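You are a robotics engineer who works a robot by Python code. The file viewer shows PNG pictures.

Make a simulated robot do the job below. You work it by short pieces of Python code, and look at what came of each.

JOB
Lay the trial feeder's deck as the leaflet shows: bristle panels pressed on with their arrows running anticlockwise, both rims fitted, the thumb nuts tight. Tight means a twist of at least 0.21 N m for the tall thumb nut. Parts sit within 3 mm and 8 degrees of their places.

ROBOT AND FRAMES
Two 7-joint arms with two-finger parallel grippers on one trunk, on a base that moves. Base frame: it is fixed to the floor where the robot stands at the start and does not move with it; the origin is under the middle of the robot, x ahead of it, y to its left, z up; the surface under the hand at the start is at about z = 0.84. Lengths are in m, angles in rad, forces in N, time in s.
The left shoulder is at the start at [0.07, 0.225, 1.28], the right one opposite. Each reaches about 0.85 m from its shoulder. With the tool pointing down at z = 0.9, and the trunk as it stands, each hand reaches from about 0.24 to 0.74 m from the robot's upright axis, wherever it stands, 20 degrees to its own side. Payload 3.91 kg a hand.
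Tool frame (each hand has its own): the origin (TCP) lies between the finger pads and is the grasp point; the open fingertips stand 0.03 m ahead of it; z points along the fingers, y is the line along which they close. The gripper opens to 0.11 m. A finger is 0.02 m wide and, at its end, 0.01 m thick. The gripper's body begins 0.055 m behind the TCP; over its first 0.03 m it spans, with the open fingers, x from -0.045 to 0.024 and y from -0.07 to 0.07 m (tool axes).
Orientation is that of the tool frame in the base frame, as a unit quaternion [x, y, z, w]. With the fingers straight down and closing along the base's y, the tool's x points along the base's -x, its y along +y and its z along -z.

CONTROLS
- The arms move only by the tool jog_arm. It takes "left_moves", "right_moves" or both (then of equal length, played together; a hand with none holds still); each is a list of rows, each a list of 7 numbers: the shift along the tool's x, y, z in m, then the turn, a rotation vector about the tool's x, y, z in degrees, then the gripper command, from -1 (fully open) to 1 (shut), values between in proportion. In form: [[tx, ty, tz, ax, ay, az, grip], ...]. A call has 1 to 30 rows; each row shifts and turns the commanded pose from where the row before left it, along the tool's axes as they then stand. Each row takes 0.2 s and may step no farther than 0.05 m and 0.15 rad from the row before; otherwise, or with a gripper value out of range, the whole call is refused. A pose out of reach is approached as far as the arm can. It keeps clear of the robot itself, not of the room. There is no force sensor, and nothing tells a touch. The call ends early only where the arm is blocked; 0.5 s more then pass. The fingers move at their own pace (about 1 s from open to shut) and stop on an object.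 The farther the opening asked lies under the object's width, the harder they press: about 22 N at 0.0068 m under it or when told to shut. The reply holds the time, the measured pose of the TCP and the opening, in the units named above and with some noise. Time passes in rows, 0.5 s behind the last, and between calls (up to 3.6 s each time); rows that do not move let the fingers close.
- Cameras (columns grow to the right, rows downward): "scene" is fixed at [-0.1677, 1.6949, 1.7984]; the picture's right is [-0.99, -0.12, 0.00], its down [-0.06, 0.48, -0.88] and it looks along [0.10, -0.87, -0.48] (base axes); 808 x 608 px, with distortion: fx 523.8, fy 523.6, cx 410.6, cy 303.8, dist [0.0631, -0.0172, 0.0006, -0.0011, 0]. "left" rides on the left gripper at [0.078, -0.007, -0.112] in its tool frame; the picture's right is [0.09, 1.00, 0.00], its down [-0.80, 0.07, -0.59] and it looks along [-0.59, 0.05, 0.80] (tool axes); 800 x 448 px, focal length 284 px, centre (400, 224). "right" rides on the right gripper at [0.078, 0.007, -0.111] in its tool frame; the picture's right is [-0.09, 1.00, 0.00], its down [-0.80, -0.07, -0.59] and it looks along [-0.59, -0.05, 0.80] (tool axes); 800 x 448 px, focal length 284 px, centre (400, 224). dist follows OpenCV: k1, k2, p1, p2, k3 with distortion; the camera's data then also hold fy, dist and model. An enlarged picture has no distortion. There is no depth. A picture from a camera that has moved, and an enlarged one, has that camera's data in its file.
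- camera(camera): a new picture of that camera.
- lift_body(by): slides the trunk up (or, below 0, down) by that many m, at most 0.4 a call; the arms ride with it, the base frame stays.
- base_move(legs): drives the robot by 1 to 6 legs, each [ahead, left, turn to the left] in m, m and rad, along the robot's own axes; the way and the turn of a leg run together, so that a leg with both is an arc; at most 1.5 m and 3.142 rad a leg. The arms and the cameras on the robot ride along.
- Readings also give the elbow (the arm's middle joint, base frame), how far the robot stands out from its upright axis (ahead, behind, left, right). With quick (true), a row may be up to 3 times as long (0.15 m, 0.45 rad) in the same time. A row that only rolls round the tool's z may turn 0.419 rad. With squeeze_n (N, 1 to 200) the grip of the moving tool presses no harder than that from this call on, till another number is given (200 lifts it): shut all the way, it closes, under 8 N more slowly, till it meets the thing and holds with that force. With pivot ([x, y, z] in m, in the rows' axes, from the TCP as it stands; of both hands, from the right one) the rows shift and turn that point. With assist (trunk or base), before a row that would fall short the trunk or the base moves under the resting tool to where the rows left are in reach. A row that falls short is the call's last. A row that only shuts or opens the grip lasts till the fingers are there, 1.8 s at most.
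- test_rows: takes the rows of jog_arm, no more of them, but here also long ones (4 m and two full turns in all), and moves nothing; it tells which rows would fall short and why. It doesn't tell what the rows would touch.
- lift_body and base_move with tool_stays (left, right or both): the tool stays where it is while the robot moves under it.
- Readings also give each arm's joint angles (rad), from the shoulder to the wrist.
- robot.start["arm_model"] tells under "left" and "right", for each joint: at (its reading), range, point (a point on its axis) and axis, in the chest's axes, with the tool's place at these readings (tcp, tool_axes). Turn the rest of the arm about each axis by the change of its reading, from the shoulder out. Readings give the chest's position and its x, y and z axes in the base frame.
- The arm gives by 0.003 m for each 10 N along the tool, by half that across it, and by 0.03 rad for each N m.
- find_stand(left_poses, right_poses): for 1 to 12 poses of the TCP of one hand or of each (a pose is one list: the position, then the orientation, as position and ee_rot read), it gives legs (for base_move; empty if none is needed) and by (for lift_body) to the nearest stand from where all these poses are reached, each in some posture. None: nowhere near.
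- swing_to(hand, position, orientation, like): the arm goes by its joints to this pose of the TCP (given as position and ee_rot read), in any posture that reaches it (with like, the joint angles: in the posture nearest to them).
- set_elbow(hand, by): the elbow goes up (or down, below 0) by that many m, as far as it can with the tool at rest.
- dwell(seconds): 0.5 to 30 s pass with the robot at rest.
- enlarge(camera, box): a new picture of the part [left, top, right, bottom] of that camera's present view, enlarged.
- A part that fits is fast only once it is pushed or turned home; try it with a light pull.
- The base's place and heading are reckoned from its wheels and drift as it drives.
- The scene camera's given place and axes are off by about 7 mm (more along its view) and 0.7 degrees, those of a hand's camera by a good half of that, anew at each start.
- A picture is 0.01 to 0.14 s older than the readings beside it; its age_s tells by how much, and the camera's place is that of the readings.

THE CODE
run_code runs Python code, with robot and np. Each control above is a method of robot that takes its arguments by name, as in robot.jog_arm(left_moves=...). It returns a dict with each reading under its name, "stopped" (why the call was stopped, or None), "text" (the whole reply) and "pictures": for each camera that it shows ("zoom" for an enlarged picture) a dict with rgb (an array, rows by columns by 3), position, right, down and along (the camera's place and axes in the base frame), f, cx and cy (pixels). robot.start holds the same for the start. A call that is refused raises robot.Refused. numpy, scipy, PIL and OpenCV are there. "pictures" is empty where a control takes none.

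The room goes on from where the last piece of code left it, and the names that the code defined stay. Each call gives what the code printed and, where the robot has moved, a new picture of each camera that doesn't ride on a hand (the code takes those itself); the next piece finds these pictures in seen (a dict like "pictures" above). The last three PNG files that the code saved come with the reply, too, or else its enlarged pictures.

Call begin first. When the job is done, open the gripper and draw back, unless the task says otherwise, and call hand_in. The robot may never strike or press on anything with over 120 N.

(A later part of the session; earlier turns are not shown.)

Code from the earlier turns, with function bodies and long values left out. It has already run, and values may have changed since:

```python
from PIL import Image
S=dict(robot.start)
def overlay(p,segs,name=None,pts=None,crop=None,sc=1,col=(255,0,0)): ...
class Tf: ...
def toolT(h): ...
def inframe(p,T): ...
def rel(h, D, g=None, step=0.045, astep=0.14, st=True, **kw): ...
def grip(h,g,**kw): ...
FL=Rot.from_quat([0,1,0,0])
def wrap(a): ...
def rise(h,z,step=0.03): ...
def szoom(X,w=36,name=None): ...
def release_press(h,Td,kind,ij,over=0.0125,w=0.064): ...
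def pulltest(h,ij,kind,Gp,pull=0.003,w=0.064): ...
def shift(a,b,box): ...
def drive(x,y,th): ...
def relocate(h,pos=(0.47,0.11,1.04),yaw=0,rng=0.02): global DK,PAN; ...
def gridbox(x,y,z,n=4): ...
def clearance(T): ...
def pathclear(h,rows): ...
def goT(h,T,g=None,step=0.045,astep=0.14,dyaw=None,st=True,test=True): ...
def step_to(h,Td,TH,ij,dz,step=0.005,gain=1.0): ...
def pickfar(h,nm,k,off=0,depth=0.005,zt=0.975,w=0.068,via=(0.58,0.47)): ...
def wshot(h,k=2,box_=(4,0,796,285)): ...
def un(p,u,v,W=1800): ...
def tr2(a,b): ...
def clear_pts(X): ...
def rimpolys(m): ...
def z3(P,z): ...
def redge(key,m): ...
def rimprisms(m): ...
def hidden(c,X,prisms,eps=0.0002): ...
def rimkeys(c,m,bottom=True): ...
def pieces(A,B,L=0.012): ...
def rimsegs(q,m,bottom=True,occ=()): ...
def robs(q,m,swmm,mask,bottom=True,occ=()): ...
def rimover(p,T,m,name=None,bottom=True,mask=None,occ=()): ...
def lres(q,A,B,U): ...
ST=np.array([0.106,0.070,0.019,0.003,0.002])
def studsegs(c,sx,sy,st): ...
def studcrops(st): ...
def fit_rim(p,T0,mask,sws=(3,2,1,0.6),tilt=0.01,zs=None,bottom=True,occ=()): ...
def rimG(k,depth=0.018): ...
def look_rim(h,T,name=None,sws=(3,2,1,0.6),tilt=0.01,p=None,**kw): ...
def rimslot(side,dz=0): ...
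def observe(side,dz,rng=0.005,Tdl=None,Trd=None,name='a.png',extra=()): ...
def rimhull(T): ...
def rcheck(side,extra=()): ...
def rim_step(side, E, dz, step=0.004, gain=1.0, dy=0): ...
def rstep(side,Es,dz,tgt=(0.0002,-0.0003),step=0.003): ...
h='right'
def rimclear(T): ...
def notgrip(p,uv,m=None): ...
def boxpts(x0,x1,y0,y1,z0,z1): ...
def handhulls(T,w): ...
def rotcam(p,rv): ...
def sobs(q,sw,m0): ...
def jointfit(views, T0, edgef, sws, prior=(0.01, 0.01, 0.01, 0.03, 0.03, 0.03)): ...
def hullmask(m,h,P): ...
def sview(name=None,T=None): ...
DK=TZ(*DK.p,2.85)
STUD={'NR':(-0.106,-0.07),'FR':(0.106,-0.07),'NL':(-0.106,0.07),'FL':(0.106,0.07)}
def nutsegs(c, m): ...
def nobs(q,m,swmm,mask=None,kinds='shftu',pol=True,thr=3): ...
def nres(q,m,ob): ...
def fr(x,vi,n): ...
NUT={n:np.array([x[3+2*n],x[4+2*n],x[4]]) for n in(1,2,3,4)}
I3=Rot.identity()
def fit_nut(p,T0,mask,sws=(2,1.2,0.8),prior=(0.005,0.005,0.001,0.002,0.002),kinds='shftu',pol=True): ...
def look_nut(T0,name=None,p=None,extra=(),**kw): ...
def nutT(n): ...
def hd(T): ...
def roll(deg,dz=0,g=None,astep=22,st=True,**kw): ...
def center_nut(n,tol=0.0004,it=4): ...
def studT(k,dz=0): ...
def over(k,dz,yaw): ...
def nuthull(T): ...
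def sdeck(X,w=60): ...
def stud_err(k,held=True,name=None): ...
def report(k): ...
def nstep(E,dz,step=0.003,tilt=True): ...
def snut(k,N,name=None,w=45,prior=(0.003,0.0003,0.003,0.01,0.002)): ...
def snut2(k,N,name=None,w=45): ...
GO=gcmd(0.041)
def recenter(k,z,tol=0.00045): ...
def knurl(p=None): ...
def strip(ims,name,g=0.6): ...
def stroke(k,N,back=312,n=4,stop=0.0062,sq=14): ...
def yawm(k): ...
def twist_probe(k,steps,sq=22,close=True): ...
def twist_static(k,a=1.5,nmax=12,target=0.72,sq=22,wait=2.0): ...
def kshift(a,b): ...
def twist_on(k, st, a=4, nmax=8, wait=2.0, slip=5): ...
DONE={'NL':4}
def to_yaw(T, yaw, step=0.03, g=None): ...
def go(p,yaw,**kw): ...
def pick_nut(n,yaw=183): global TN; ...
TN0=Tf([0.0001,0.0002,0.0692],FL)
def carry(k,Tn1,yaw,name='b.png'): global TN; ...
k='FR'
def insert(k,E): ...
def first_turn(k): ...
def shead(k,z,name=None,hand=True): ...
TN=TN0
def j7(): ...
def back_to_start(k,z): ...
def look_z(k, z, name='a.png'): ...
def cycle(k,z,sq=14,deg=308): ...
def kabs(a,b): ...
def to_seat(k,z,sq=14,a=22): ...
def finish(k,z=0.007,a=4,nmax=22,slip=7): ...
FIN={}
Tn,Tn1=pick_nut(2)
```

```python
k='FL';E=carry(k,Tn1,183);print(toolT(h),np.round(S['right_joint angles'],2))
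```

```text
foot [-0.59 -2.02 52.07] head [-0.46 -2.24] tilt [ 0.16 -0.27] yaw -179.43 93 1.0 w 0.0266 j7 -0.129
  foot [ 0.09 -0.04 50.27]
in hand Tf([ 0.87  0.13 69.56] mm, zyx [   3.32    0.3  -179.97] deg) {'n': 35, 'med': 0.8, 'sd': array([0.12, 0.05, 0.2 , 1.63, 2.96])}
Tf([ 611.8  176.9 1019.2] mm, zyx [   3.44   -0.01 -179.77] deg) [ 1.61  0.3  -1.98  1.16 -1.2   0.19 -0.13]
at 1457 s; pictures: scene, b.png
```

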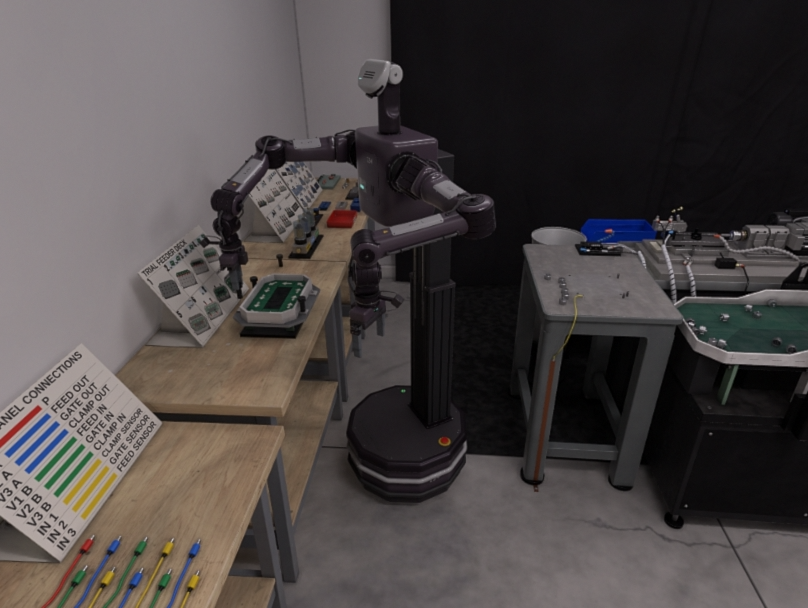

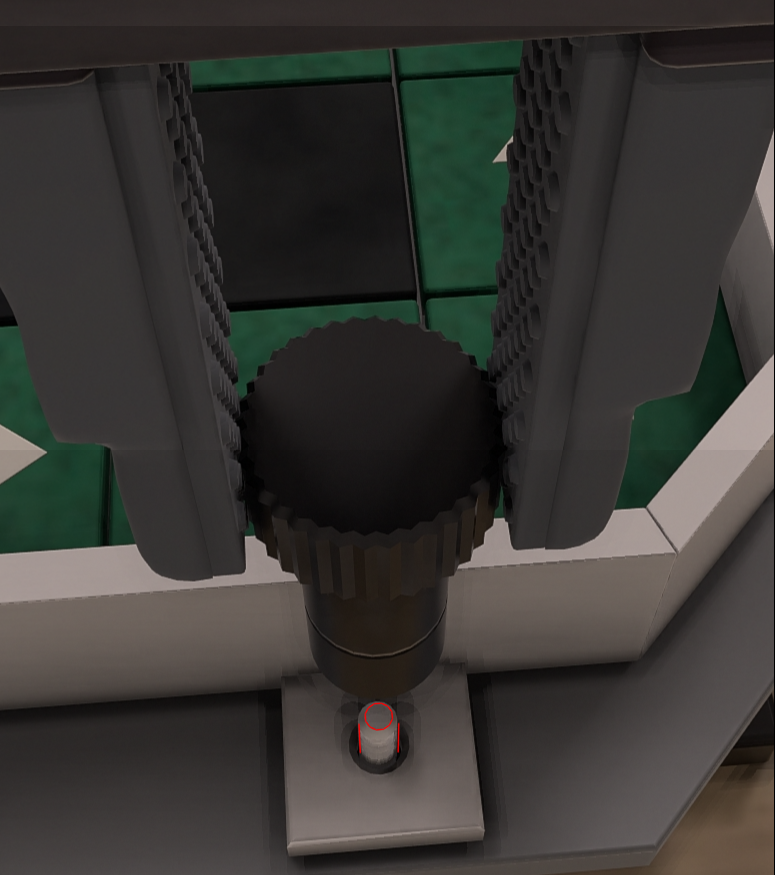

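```python
E,lag=insert(k,E)
TOT=first_turn(k);print(TOT)
rel(h,Tf([0,0,-0.002],I3),step=0.001);grip(h,GO);TN=TN0
z=look_z(k,0.0105)
```

```text
foot [ 0.2  -0.43 29.93] head [ 0.39 -0.13] tilt [0.24 0.37] yaw -179.41 79 1.0 w 0.0266 j7 -0.147
  foot [-0.11 -0.19 22.26] head [-0.2  -0.23] tilt [-0.12 -0.05] yaw -179.44 79 0.97 w 0.0266 j7 -0.141
  foot [ 0.37  0.43 18.09] head [0.26 0.37] tilt [-0.12 -0.07] yaw -179.45 81 0.99 w 0.0266 j7 -0.147
    commanded 18.26 lag -0.17
  foot [ 0.31  0.45 14.99] head [0.2  0.39] tilt [-0.13 -0.07] yaw -179.46 82 0.99 w 0.0266 j7 -0.148
    commanded 15.26 lag -0.27
  foot [ 0.12  0.04 12.85] head [ 0.02 -0.  ] tilt [-0.12 -0.05] yaw -179.47 84 0.99 w 0.0266 j7 -0.148
    commanded 13.26 lag -0.41
  foot [ 0.38 -0.13 12.1 ] head [ 0.39 -0.19] tilt [ 0.02 -0.07] yaw -179.46 85 0.98 w 0.0266 j7 -0.152
    commanded 11.76 lag 0.34
  foot [ 0.21  0.05 11.05] head [0.17 0.06] tilt [-0.06  0.01] yaw -179.48 85 0.96 w 0.0266 j7 -0.152
    commanded 10.26 lag 0.78
  foot [ 0.24  0.05 11.05] head [0.15 0.03] tilt [-0.11 -0.03] yaw -179.49 85 0.96 w 0.0266 j7 -0.152
    commanded 8.76 lag 2.29
  foot [ 0.5  -0.19 11.33] head [ 0.31 -0.05] tilt [-0.23  0.17] yaw 125.58 105 1.0 w 0.0266 j7 0.709
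  foot [ 0.19 -0.12 10.7 ] head [ 0.14 -0.21] tilt [-0.06 -0.11] yaw 70.8 129 0.99 w 0.0266 j7 1.585
  foot [ 0.09 -0.26 10.76] head [ 0.11 -0.26] tilt [0.03 0.  ] yaw 16.05 121 1.0 w 0.0265 j7 2.499
164.55347876157245
  head of FL -> foot [ 0.23  0.   10.63] 29 0.44
at 1477 s; pictures: scene, a.png
```

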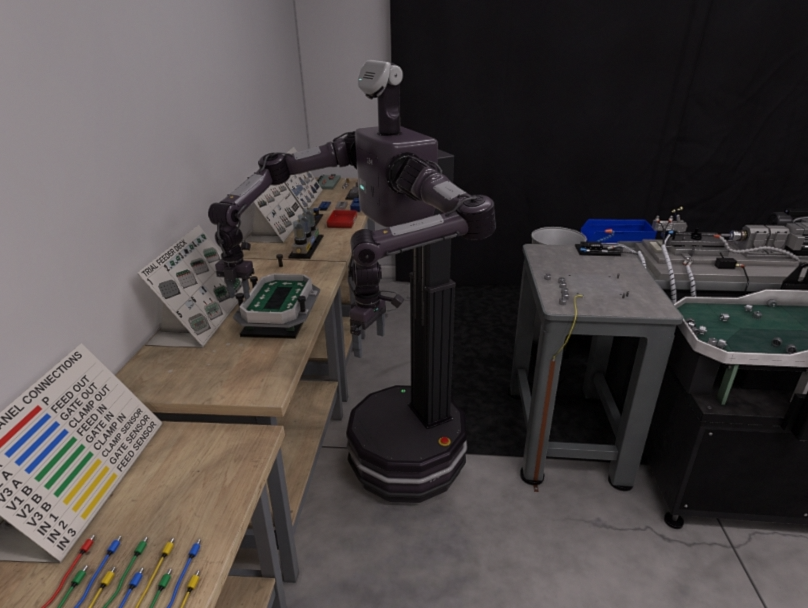

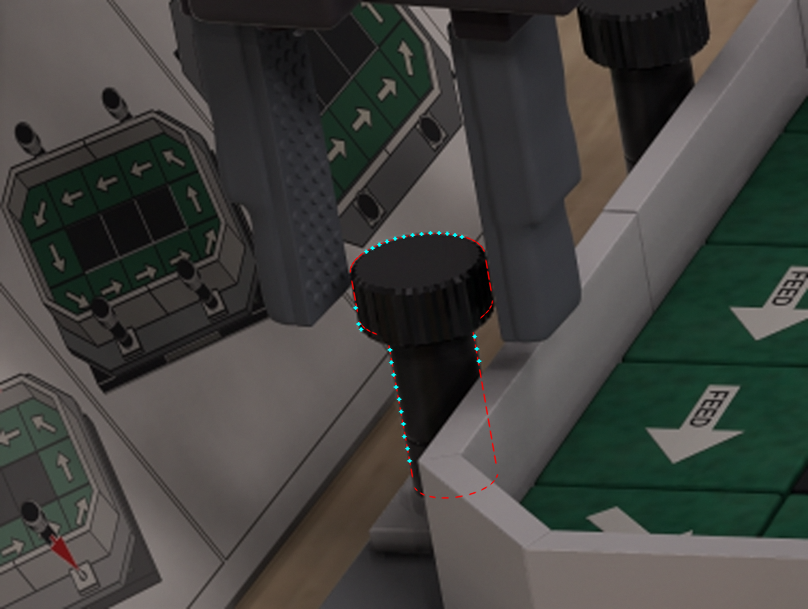

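```python
for i in range(4):
    z1=cycle(k,z);adv=z-z1;z=z1
    if adv<0.0005: break
```

```text
foot [ 0.24 -0.32 11.09] head [ 0.08 -0.22] tilt [-0.19  0.13] yaw -32.65 180 0.96 w 0.0413 j7 -2.562
  widths [0.0269, 0.0269, 0.0269, 0.0269, 0.0269] j7 2.44
  head of FL -> foot [0.2  0.   9.76] 28 0.41
advance 0.87 mm
  foot [0.36 0.15 9.53] head [0.29 0.33] tilt [-0.09  0.22] yaw -32.68 172 0.96 w 0.0412 j7 -2.564
  widths [0.0267, 0.0267, 0.0267, 0.0263, 0.0263] j7 2.445
  head of FL -> foot [0.24 0.   8.89] 27 0.35
advance 0.88 mm
  foot [ 0.31 -0.46  7.63] head [ 0.14 -0.53] tilt [-0.2  -0.09] yaw -31.11 167 0.96 w 0.0414 j7 -2.553
  foot [-0.07  0.13  8.84] head [-0.22  0.07] tilt [-0.19 -0.07] yaw -31.14 162 0.96 w 0.0414 j7 -2.552
  widths [0.0267, 0.0262, 0.0262, 0.0262, 0.0263] j7 2.417
  head of FL -> foot [0.24 0.   8.06] 27 0.29
advance 0.83 mm
  foot [0.4  0.23 7.6 ] head [0.37 0.29] tilt [-0.04  0.07] yaw -31.52 169 0.96 w 0.0416 j7 -2.555
  foot [ 0.13 -0.12  7.9 ] head [ 0.1  -0.03] tilt [-0.03  0.1 ] yaw -31.56 165 0.96 w 0.0416 j7 -2.553
  widths [0.0271, 0.0271, 0.0271, 0.0271, 0.0271] j7 2.436
  head of FL -> foot [0.23 0.   7.18] 26 0.45
advance 0.87 mm
at 1535 s; pictures: scene, a.png
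```

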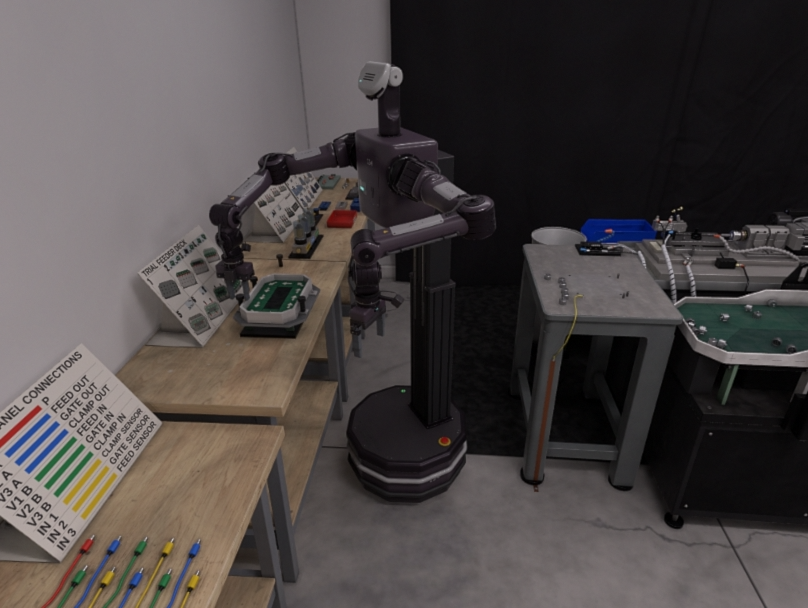

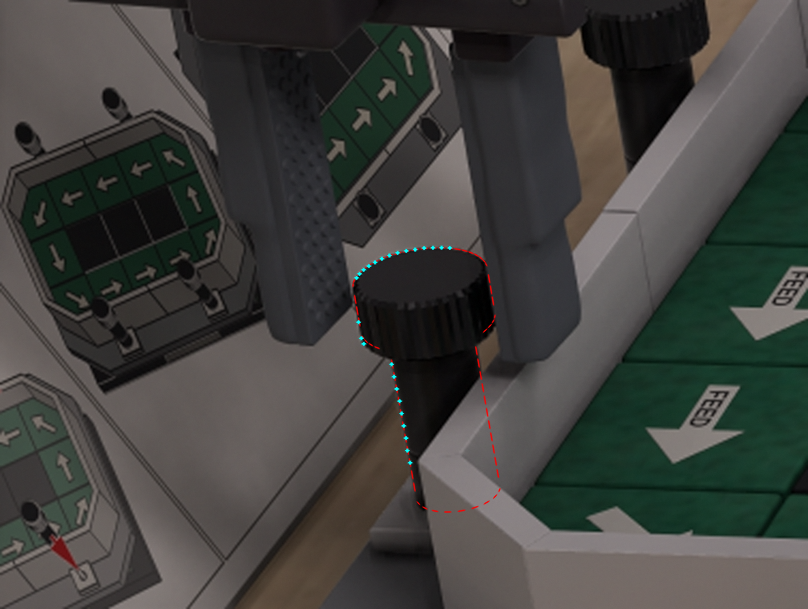

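```python
roll(-np.degrees(j7()+1.9))
FIN[k]=finish(k,z=0.0072,nmax=45,slip=6)
```

```text
foot [-0.54  0.37  6.07] head [-0.6   0.39] tilt [-0.07  0.02] yaw -85.73 145 0.94 w 0.041 j7 -1.651
  foot [0.2  0.01 7.4 ] head [0.14 0.03] tilt [-0.08  0.02] yaw -85.78 147 0.95 w 0.041 j7 -1.651
grip 0.0267 yaw moved 0.04
cmd 4 lag 0.24 (0.14 Nm) knurl in hand -0.01 nut 3.7 | shift [-0.42 -0.14 -1.54] 0.0267
cmd 8 lag 0.38 (0.22 Nm) knurl in hand -0.01 nut 7.6 | shift [-0.55 -0.14 -1.76] 0.0267
cmd 12 lag 0.38 (0.22 Nm) knurl in hand -0.01 nut 11.6 | shift [-0.63 -0.14 -1.82] 0.0267
cmd 16 lag 0.38 (0.22 Nm) knurl in hand 0.02 nut 15.6 | shift [-0.76 -0.08 -1.86] 0.0267
cmd 20 lag 0.40 (0.23 Nm) knurl in hand 0.00 nut 19.6 | shift [-0.6   0.18 -1.07] 0.0267
cmd 24 lag 0.39 (0.23 Nm) knurl in hand -0.03 nut 23.6 | shift [-0.62  0.24 -1.02] 0.0267
cmd 28 lag 0.41 (0.24 Nm) knurl in hand -0.02 nut 27.6 | shift [-0.6   0.3  -0.93] 0.0267
cmd 32 lag 0.15 (0.09 Nm) knurl in hand -0.05 nut 31.8 | shift [-0.58  0.26 -0.82] 0.0267
cmd 36 lag -0.11 (-0.06 Nm) knurl in hand -0.06 nut 36.0 | shift [-0.47  0.31 -0.54] 0.0267
cmd 40 lag -0.05 (-0.03 Nm) knurl in hand -0.06 nut 40.0 | shift [-0.5   0.33 -0.6 ] 0.0267
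cmd 44 lag 0.31 (0.18 Nm) knurl in hand -0.03 nut 43.7 | shift [-0.42  0.32 -0.59] 0.0267
cmd 48 lag -0.18 (-0.11 Nm) knurl in hand -0.02 nut 48.2 | shift [-0.38  0.27 -0.47] 0.0267
cmd 52 lag 0.20 (0.12 Nm) knurl in hand -0.02 nut 51.8 | shift [-0.23  0.23 -0.04] 0.0267
cmd 56 lag 0.14 (0.08 Nm) knurl in hand -0.03 nut 55.8 | shift [-0.25  0.27 -0.29] 0.0267
cmd 60 lag -0.14 (-0.08 Nm) knurl in hand -0.13 nut 60.0 | shift [-0.23  0.29 -0.39] 0.0267
cmd 64 lag 0.21 (0.12 Nm) knurl in hand -0.19 nut 63.6 | shift [-0.41  0.26 -0.32] 0.0267
cmd 68 lag 0.17 (0.10 Nm) knurl in hand -0.20 nut 67.6 | shift [-0.34  0.24 -0.28] 0.0267
cmd 72 lag -0.21 (-0.12 Nm) knurl in hand -0.14 nut 72.1 | shift [-0.4   0.19 -0.21] 0.0267
cmd 76 lag 0.64 (0.38 Nm) knurl in hand -0.18 nut 75.2 | shift [-0.32  0.18 -0.21] 0.0267
cmd 80 lag 0.11 (0.06 Nm) knurl in hand -0.28 nut 79.6 | shift [-0.26  0.08 -0.16] 0.0267
cmd 84 lag -0.01 (-0.00 Nm) knurl in hand -0.40 nut 83.6 | shift [-0.27  0.12 -0.22] 0.0267
cmd 88 lag 0.37 (0.22 Nm) knurl in hand -0.44 nut 87.2 | shift [-0.37  0.18 -0.19] 0.0267
cmd 92 lag 0.21 (0.12 Nm) knurl in hand -0.50 nut 91.3 | shift [-0.4   0.24 -0.23] 0.0267
cmd 96 lag 0.28 (0.16 Nm) knurl in hand -0.57 nut 95.2 | shift [-0.44  0.2  -0.13] 0.0267
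cmd 100 lag 0.21 (0.12 Nm) knurl in hand -0.61 nut 99.2 | shift [-0.56  0.23 -0.19] 0.0267
cmd 104 lag 0.43 (0.25 Nm) knurl in hand -0.62 nut 103.0 | shift [-0.58  0.34 -0.14] 0.0267
cmd 108 lag 0.13 (0.08 Nm) knurl in hand -0.69 nut 107.2 | shift [-0.19  0.42  0.25] 0.0267
cmd 112 lag 0.39 (0.23 Nm) knurl in hand -0.71 nut 110.9 | shift [-0.2   0.45  0.22] 0.0267
cmd 116 lag 0.33 (0.19 Nm) knurl in hand -0.73 nut 114.9 | shift [-0.15  0.45  0.25] 0.0267
cmd 120 lag 0.36 (0.21 Nm) knurl in hand -0.79 nut 118.8 | shift [-0.18  0.48  0.23] 0.0267
cmd 124 lag 0.18 (0.10 Nm) knurl in hand -0.94 nut 122.9 | shift [-0.21  0.55  0.21] 0.0267
cmd 128 lag 0.28 (0.16 Nm) knurl in hand -1.03 nut 126.7 | shift [-0.18  0.51  0.24] 0.0267
cmd 132 lag 0.39 (0.23 Nm) knurl in hand -1.02 nut 130.6 | shift [-0.13  0.55  0.23] 0.0267
cmd 136 lag 0.48 (0.28 Nm) knurl in hand -1.04 nut 134.5 | shift [-0.14  0.56  0.26] 0.0267
cmd 140 lag 0.96 (0.56 Nm) knurl in hand -1.07 nut 138.0 | shift [-0.13  0.58  0.21] 0.0267
cmd 144 lag 0.67 (0.39 Nm) knurl in hand -1.09 nut 142.2 | shift [-0.11  0.57  0.29] 0.0267
cmd 148 lag 0.54 (0.31 Nm) knurl in hand -1.11 nut 146.3 | shift [-0.11  0.58  0.24] 0.0267
cmd 152 lag 0.79 (0.46 Nm) knurl in hand -1.14 nut 150.1 | shift [-0.15  0.58  0.07] 0.0267
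cmd 156 lag 0.48 (0.28 Nm) knurl in hand -1.15 nut 154.4 | shift [-0.05  0.55  0.29] 0.0267
cmd 160 lag 0.77 (0.45 Nm) knurl in hand -1.15 nut 158.1 | shift [-0.03  0.55  0.28] 0.0267
cmd 164 lag 0.62 (0.36 Nm) knurl in hand -1.20 nut 162.2 | shift [-0.02  0.55  0.27] 0.0267
cmd 168 lag 0.96 (0.56 Nm) knurl in hand -1.32 nut 165.7 | shift [0.01 0.52 0.19] 0.0267
cmd 172 lag 0.35 (0.20 Nm) knurl in hand -3.72 nut 167.9 | shift [ 0.03 -0.04  0.09] 0.0267
cmd 176 lag 0.82 (0.48 Nm) knurl in hand -6.04 nut 169.1 | shift [ 0.1  -0.68 -0.16] 0.0267
at 1566 s; pictures: scene, b.png
```

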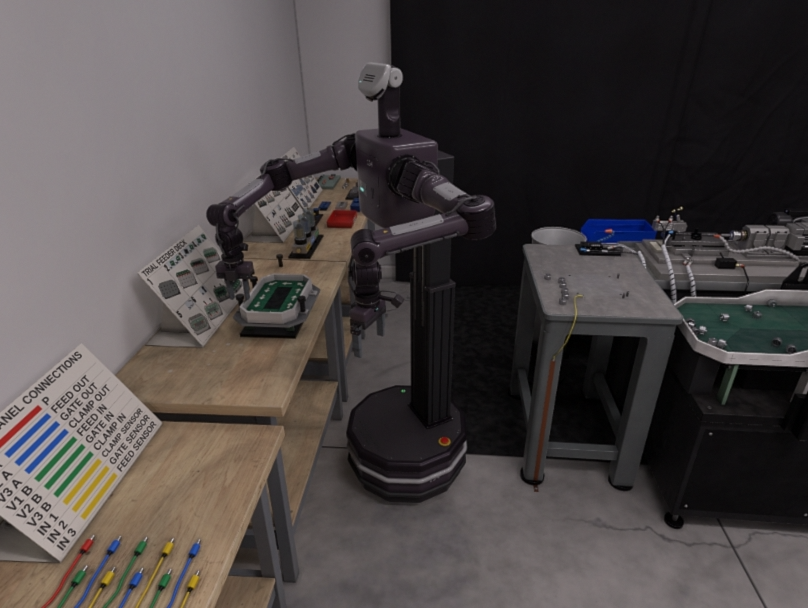

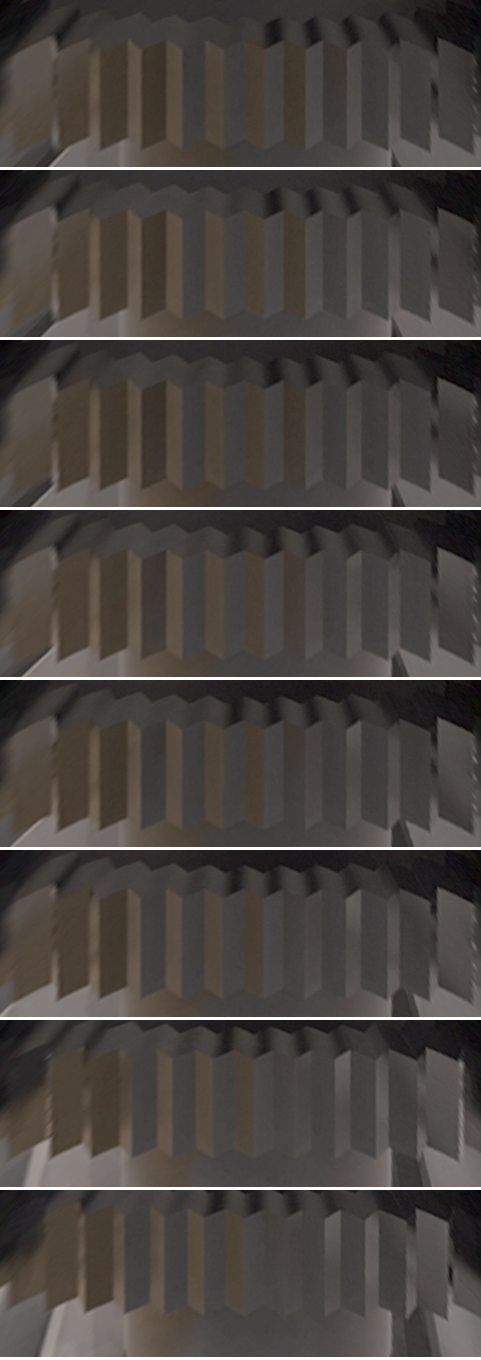

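```python
z=look_z(k,0.0068,'c.png');DONE['FL']=2
rel(h,Tf([0,0,-0.04],I3),step=0.01)
Tn,Tn1=pick_nut(1)
szoom(NUT[1]+[0,0,0.08],110,'b.png');
```

```text
head of FL -> foot [0.22 0.   6.9 ] 30 0.48
Tf([  1.02  -0.56 103.  ] mm, zyx [   2.98    0.02 -179.97] deg) {'n': 44, 'med': 0.76, 'sd': array([0.15, 0.1 , 0.28, 2.15, 1.82])}
  off [-0.02  0.26  0.34] 52 0.81
width 0.0262
Tf([ 0.51 -0.   69.11] mm, zyx [   2.98   -0.02 -179.65] deg) [ 0.51  0.29 22.11] {'n': 34, 'med': 0.87, 'sd': array([0.12, 0.07, 0.3 , 2.09, 2.99])}
at 1581 s; pictures: scene, c.png, a.png, b.png
```

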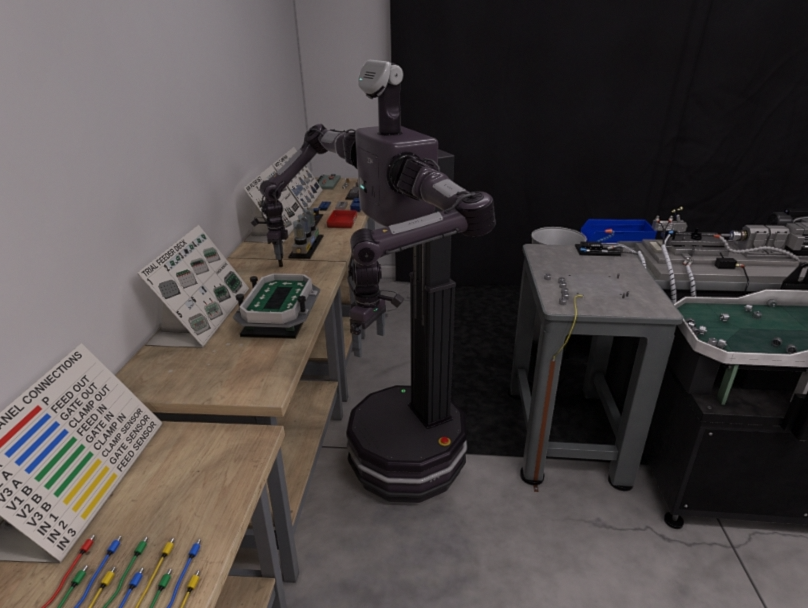

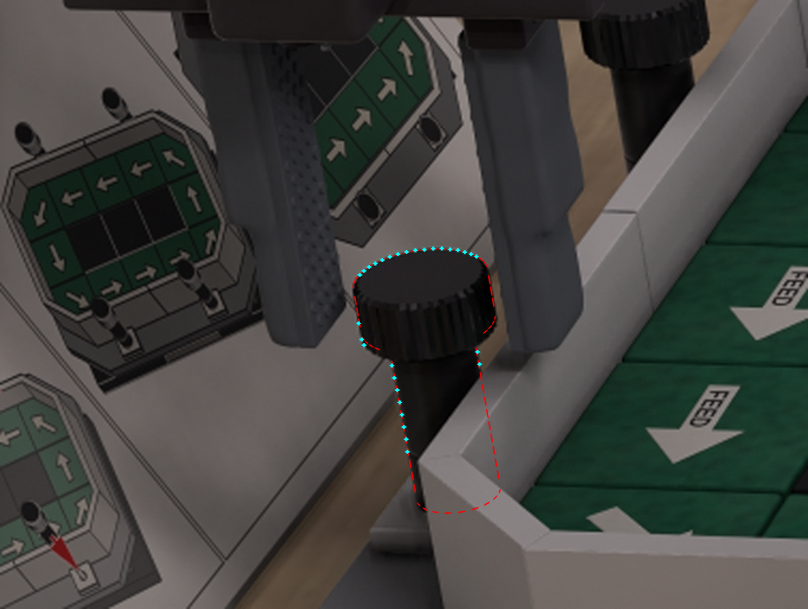

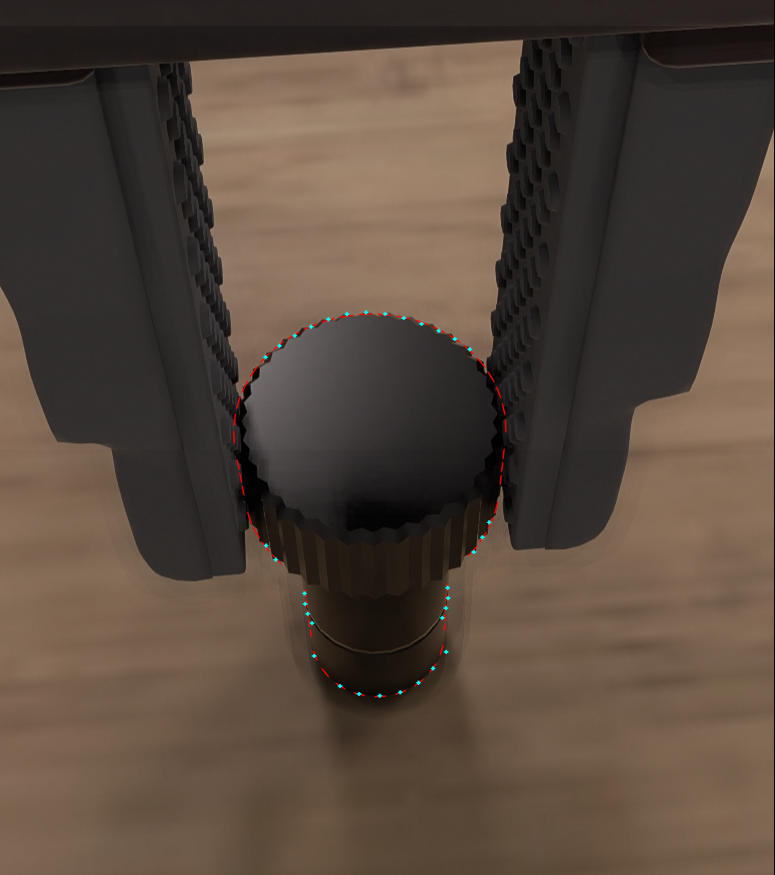

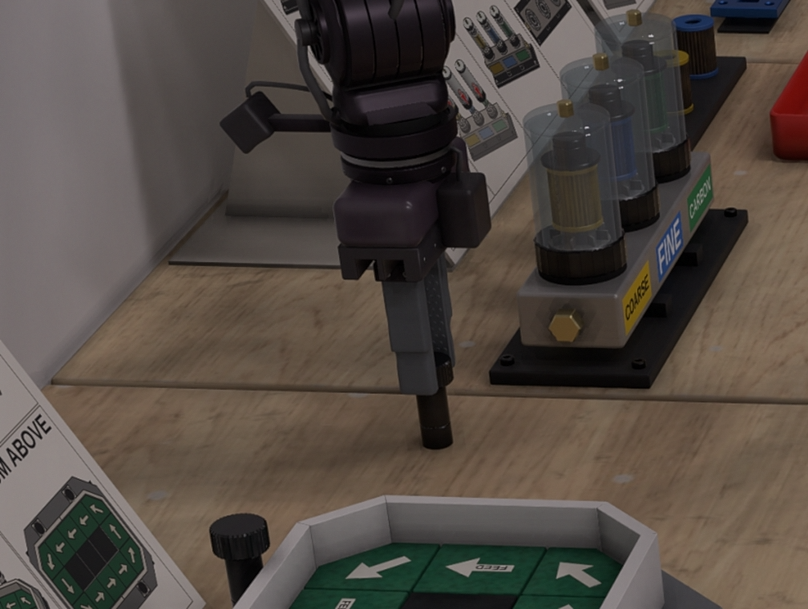

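```python
k='NR';TN=Tf(Tn1.p-[0.0006,-0.0001,-0.0006],FL)
rel(h,Tf([0,0,-0.02],I3),step=0.005);rise(h,1.025)
go([0.50,-0.14,1.025],230,step=0.03)
X=DK.ap([*STUD[k],0])
go([0.43,-0.02,1.025],300,step=0.03)
go([X[0],X[1],DK.p[2]+0.053+TN.p[2]],358,step=0.02)
E=report(k);nstep(E,0.05)
Td,E,info=stud_err(k);print('  foot',np.round((E*TN).p*1000,2),np.round(S['right_joint angles'],2))
T2,info,p=look_nut(Tn1,prior=(0.003,0.003,0.0003,0.02,0.02));print('in hand',T2,info)
q=inframe(p,Td);im=overlay(q,studsegs(q['position'],*np.sign(STUD[k]),ST))[::-1,::-1];Image.fromarray(im).save('b.png')
snut(k,E*TN,'a.png');
```

```text
foot [-0.53 -1.32 53.4 ] head [-0.82 -1.29] tilt [-0.36  0.04] yaw -4.87 113 1.0 w 0.0262 j7 -2.559
  foot [ 0.21  0.03 49.95] [ 1.6   0.66 -1.98  2.22 -1.24 -0.22 -2.57]
in hand Tf([ 0.46  0.   69.19] mm, zyx [   2.98   -0.1  -179.63] deg) {'n': 37, 'med': 0.74, 'sd': array([0.1 , 0.05, 0.23, 1.96, 2.36])}
  scene: nut Tf([ 0.62  0.07 49.48] mm, zyx [-0.   -0.03  0.12] deg) {'n': 27, 'med': 0.77, 'sd': array([0.12, 0.3 , 0.18, 9.47, 2.01])}
at 1595 s; pictures: scene, b.png, a.png
```

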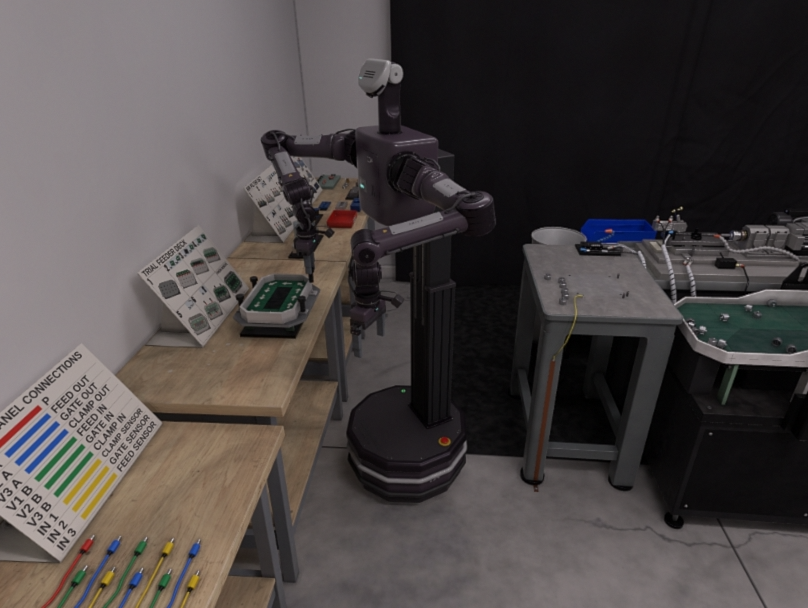

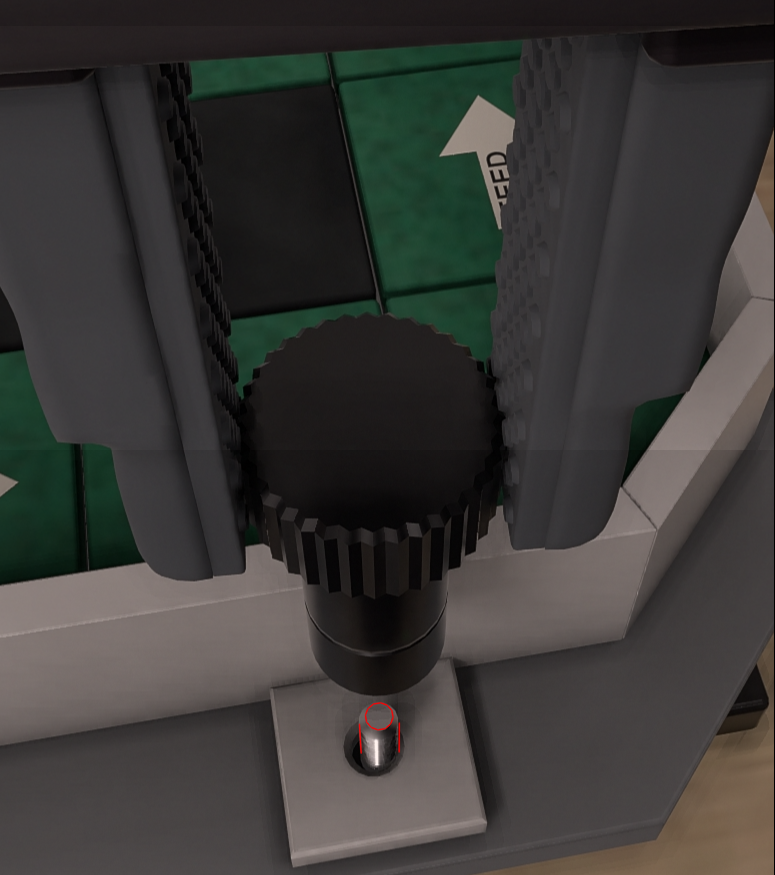

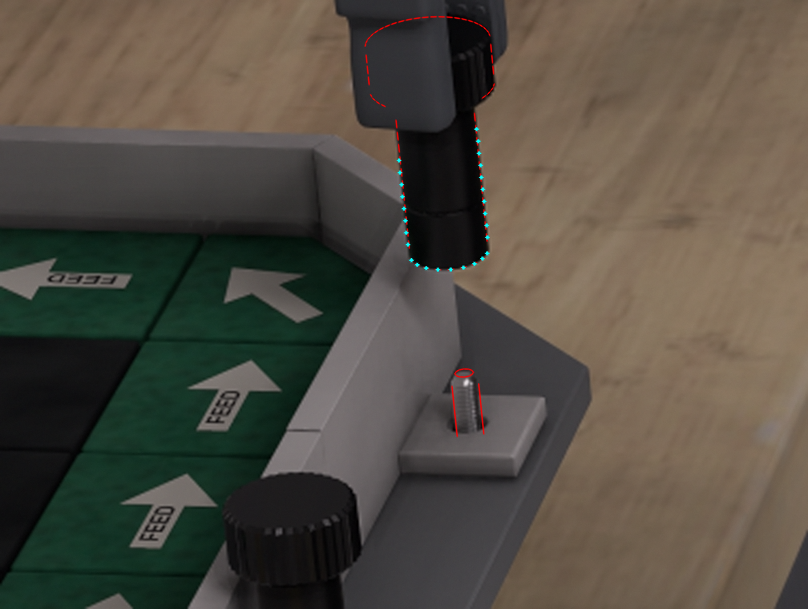

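```python
E,lag=insert(k,E)
TOT=first_turn(k);print(TOT)
rel(h,Tf([0,0,-0.002],I3),step=0.001);grip(h,GO);TN=TN0
z=look_z(k,0.0105)
```

```text
foot [ 0.09  0.61 30.06] head [0.13 0.55] tilt [ 0.05 -0.08] yaw -4.51 99 0.99 w 0.0262 j7 -2.613
  foot [-0.11 -0.1  22.23] head [-0.04 -0.16] tilt [ 0.08 -0.08] yaw -4.5 92 1.0 w 0.0262 j7 -2.627
  foot [-0.37  0.21 17.83] head [-0.33  0.14] tilt [ 0.05 -0.09] yaw -4.5 91 1.0 w 0.0262 j7 -2.634
    commanded 18.23 lag -0.4
  foot [ 0.42  0.14 15.24] head [0.46 0.07] tilt [ 0.05 -0.09] yaw -4.5 91 1.0 w 0.0262 j7 -2.641
    commanded 15.23 lag 0.01
  foot [-0.15  0.42 13.74] head [-0.12  0.35] tilt [ 0.04 -0.09] yaw -4.49 92 1.0 w 0.0262 j7 -2.641
    commanded 13.23 lag 0.51
  foot [-0.19  0.06 11.25] head [-0.16 -0.03] tilt [ 0.04 -0.11] yaw -4.51 88 1.0 w 0.0262 j7 -2.646
    commanded 11.73 lag -0.48
  foot [-0.21  0.06 11.25] head [-0.19  0.  ] tilt [ 0.03 -0.07] yaw -4.48 89 1.0 w 0.0262 j7 -2.648
    commanded 10.23 lag 1.02
  foot [-0.22  0.05 11.24] head [-0.18 -0.06] tilt [ 0.05 -0.13] yaw -4.48 89 1.0 w 0.0262 j7 -2.649
    commanded 8.73 lag 2.51
  foot [-0.16  0.55 11.2 ] head [-0.17  0.11] tilt [-0.01 -0.54] yaw -81.19 147 0.92 w 0.0261 j7 -1.351
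  foot [ 0.21  0.43 10.93] head [0.21 0.15] tilt [-0.   -0.34] yaw -158.63 100 1.0 w 0.0261 j7 0.002
  foot [ 0.31  0.1  10.62] head [ 0.34 -0.16] tilt [ 0.04 -0.31] yaw 124.71 173 0.9 w 0.0261 j7 1.349
  foot [ 0.15 -0.12 10.06] head [ 0.16 -0.42] tilt [ 0.01 -0.37] yaw 47.76 71 0.94 w 0.0261 j7 2.672
307.62104020573895
  head of NR -> foot [ 0.18  0.   10.5 ] 43 0.36
at 1616 s; pictures: scene, a.png
```

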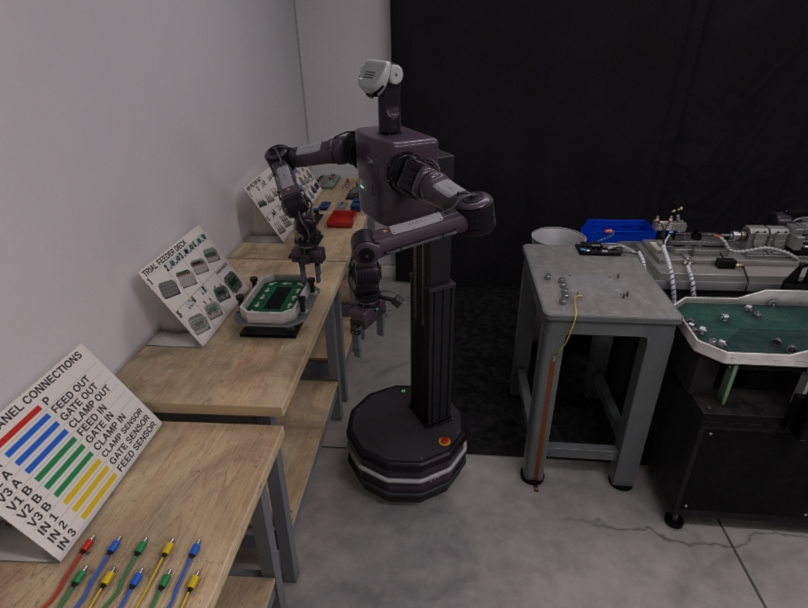

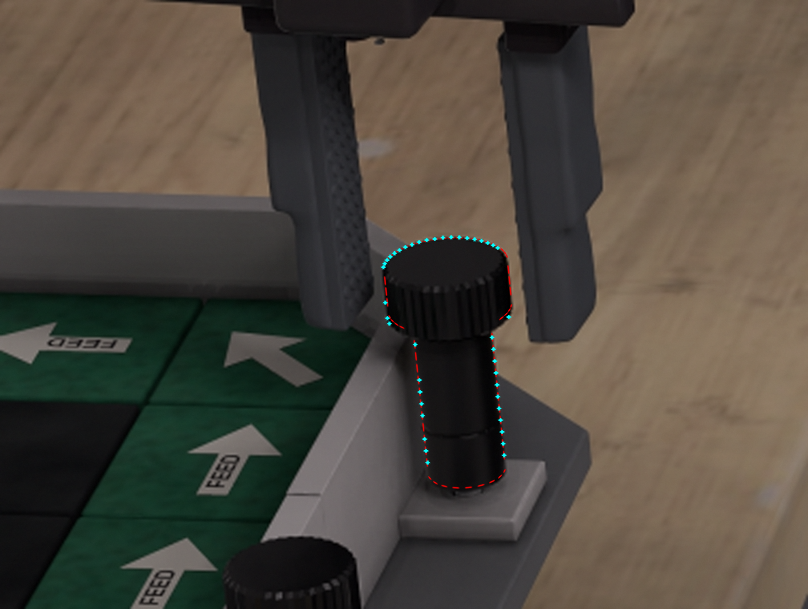

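```python
for i in range(3):
    z1=cycle(k,z);adv=z-z1;z=z1
    if adv<0.0005: break
```

```text
foot [-0.34 -0.15  8.95] head [-0.3  -0.12] tilt [0.05 0.04] yaw -8.48 110 1.0 w 0.0414 j7 -2.512
  foot [-0.01  0.28 10.62] head [0.04 0.32] tilt [0.06 0.06] yaw -8.52 110 0.99 w 0.0414 j7 -2.51
  widths [0.0264, 0.0264, 0.0264, 0.0264, 0.0264] j7 2.759
  head of NR -> foot [0.18 0.   9.57] 47 0.41
advance 0.93 mm
  foot [-0.58 -0.11  9.07] head [-0.69 -0.06] tilt [-0.14  0.06] yaw -6.82 104 0.99 w 0.0412 j7 -2.531
  foot [ 0.22 -0.31  9.21] head [ 0.13 -0.25] tilt [-0.11  0.06] yaw -6.87 105 0.99 w 0.0412 j7 -2.532
  widths [0.0267, 0.0267, 0.0267, 0.0267, 0.0267] j7 2.728
  head of NR -> foot [0.18 0.   8.81] 44 0.38
advance 0.76 mm
  foot [ 0.05 -0.29  8.32] head [ 0.25 -0.22] tilt [0.25 0.08] yaw -8.08 107 0.99 w 0.0415 j7 -2.517
  widths [0.027, 0.027, 0.027, 0.027, 0.027] j7 2.749
  head of NR -> foot [0.21 0.   7.95] 44 0.36
advance 0.86 mm
at 1658 s; pictures: scene, a.png
```

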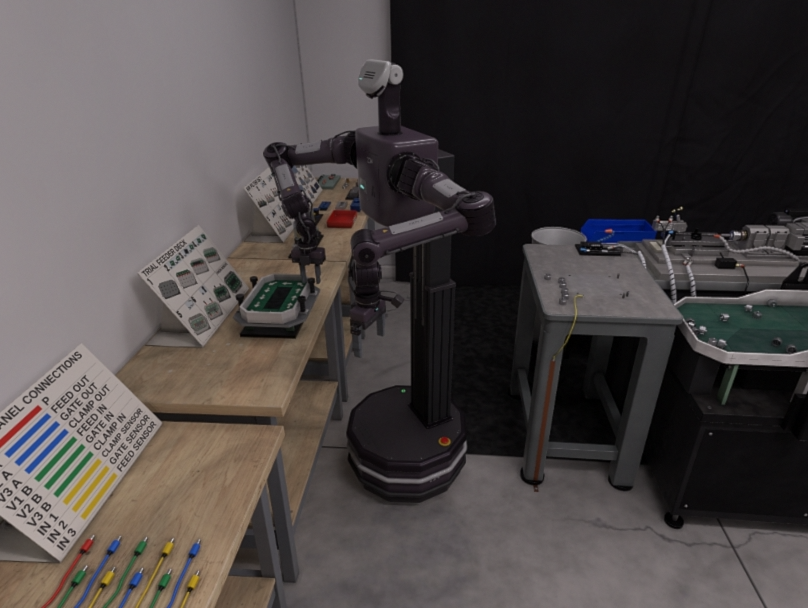

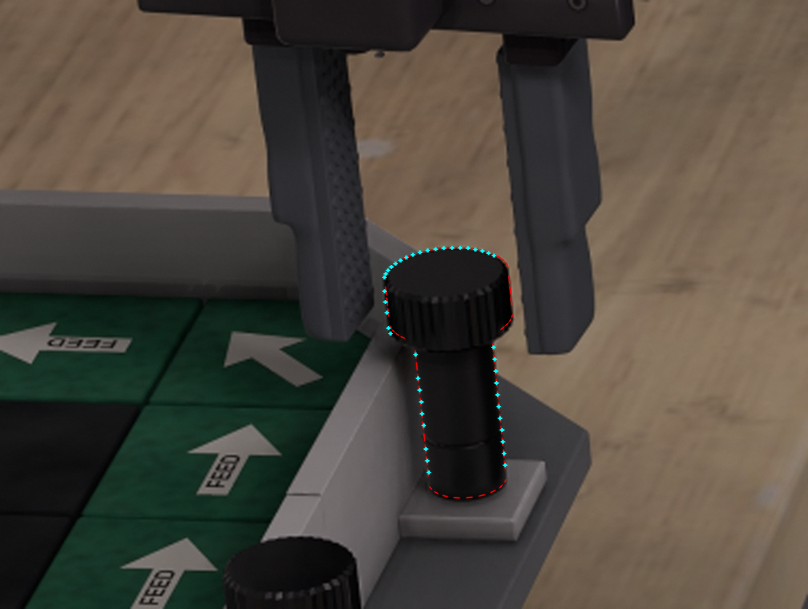

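```python
z1=cycle(k,z,deg=160);z=z1
roll(-np.degrees(j7()+2.3))
FIN[k]=finish(k,z=0.0073,nmax=55,slip=6)
```

```text
foot [ 0.63 -0.4   6.52] head [ 0.58 -0.31] tilt [-0.06  0.12] yaw -7.94 106 0.99 w 0.0408 j7 -2.513
  foot [0.06 0.1  8.14] head [0.01 0.2 ] tilt [-0.07  0.12] yaw -7.96 106 0.99 w 0.0408 j7 -2.508
  widths [0.0266, 0.0266, 0.0266, 0.0266, 0.0266] j7 0.176
  head of NR -> foot [0.19 0.   7.5 ] 44 0.26
advance 0.44 mm
  foot [-0.14  0.04  6.77] head [0.12 0.12] tilt [0.31 0.09] yaw -23.65 126 0.98 w 0.0407 j7 -2.255
grip 0.0265 yaw moved 0.01
cmd 4 lag 0.48 (0.28 Nm) knurl in hand 0.02 nut 3.5 | shift [ 0.01 -0.02 -0.02] 0.0265
cmd 8 lag 0.22 (0.13 Nm) knurl in hand 0.02 nut 7.8 | shift [-0.03  0.01  0.01] 0.0265
cmd 12 lag -0.02 (-0.01 Nm) knurl in hand 0.01 nut 12.0 | shift [-0.04  0.02  0.01] 0.0265
cmd 16 lag 0.29 (0.17 Nm) knurl in hand -0.00 nut 15.7 | shift [-0.05  0.08  0.01] 0.0265
cmd 20 lag -0.06 (-0.03 Nm) knurl in hand 0.01 nut 20.1 | shift [-0.06  0.06 -0.05] 0.0265
cmd 24 lag 0.38 (0.22 Nm) knurl in hand -0.02 nut 23.6 | shift [-0.03  0.04 -0.08] 0.0265
cmd 28 lag 0.01 (0.01 Nm) knurl in hand -0.02 nut 28.0 | shift [-0.02  0.01 -0.12] 0.0265
cmd 32 lag 0.43 (0.25 Nm) knurl in hand -0.01 nut 31.6 | shift [-0.02 -0.1  -0.29] 0.0265
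cmd 36 lag 0.02 (0.01 Nm) knurl in hand -0.04 nut 35.9 | shift [-0.04 -0.13 -0.26] 0.0265
cmd 40 lag 0.42 (0.25 Nm) knurl in hand -0.05 nut 39.5 | shift [-0.04 -0.12 -0.21] 0.0265
cmd 44 lag 0.27 (0.16 Nm) knurl in hand -0.06 nut 43.7 | shift [-0.06 -0.12 -0.14] 0.0265
cmd 48 lag 0.36 (0.21 Nm) knurl in hand -0.07 nut 47.6 | shift [-0.04 -0.11 -0.25] 0.0265
cmd 52 lag 0.33 (0.19 Nm) knurl in hand -0.04 nut 51.6 | shift [-0.05 -0.11 -0.25] 0.0265
cmd 56 lag 0.37 (0.22 Nm) knurl in hand -0.05 nut 55.6 | shift [-0.08 -0.11 -0.12] 0.0265
cmd 60 lag 0.34 (0.20 Nm) knurl in hand -0.10 nut 59.6 | shift [-0.02 -0.06 -0.21] 0.0265
cmd 64 lag 0.08 (0.05 Nm) knurl in hand -0.15 nut 63.8 | shift [ 0.01 -0.03 -0.27] 0.0265
cmd 68 lag 0.56 (0.33 Nm) knurl in hand -0.16 nut 67.3 | shift [ 0.01 -0.02 -0.3 ] 0.0265
cmd 72 lag 0.10 (0.06 Nm) knurl in hand -0.27 nut 71.6 | shift [ 0.02 -0.01 -0.43] 0.0265
cmd 76 lag 0.13 (0.07 Nm) knurl in hand -0.30 nut 75.6 | shift [-0.02 -0.01 -0.51] 0.0265
cmd 80 lag 0.37 (0.22 Nm) knurl in hand -0.36 nut 79.3 | shift [-0.02  0.02 -0.51] 0.0265
cmd 84 lag 0.16 (0.10 Nm) knurl in hand -0.47 nut 83.4 | shift [-0.01  0.03 -0.47] 0.0265
cmd 88 lag 0.34 (0.20 Nm) knurl in hand -0.49 nut 87.2 | shift [-0.03  0.05 -0.49] 0.0265
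cmd 92 lag 0.97 (0.57 Nm) knurl in hand -0.52 nut 90.5 | shift [-0.39 -1.66 -7.92] 0.0265
cmd 96 lag 0.16 (0.10 Nm) knurl in hand -2.40 nut 93.4 | shift [ 0.22  0.4  -0.38] 0.0262
cmd 100 lag 0.35 (0.20 Nm) knurl in hand -5.92 nut 93.7 | shift [-0.06  0.05 -0.37] 0.0262
cmd 104 lag 0.56 (0.33 Nm) knurl in hand -9.17 nut 94.3 | shift [-0.48 -0.39 -0.32] 0.0261
at 1691 s; pictures: scene, a.png, b.png
```

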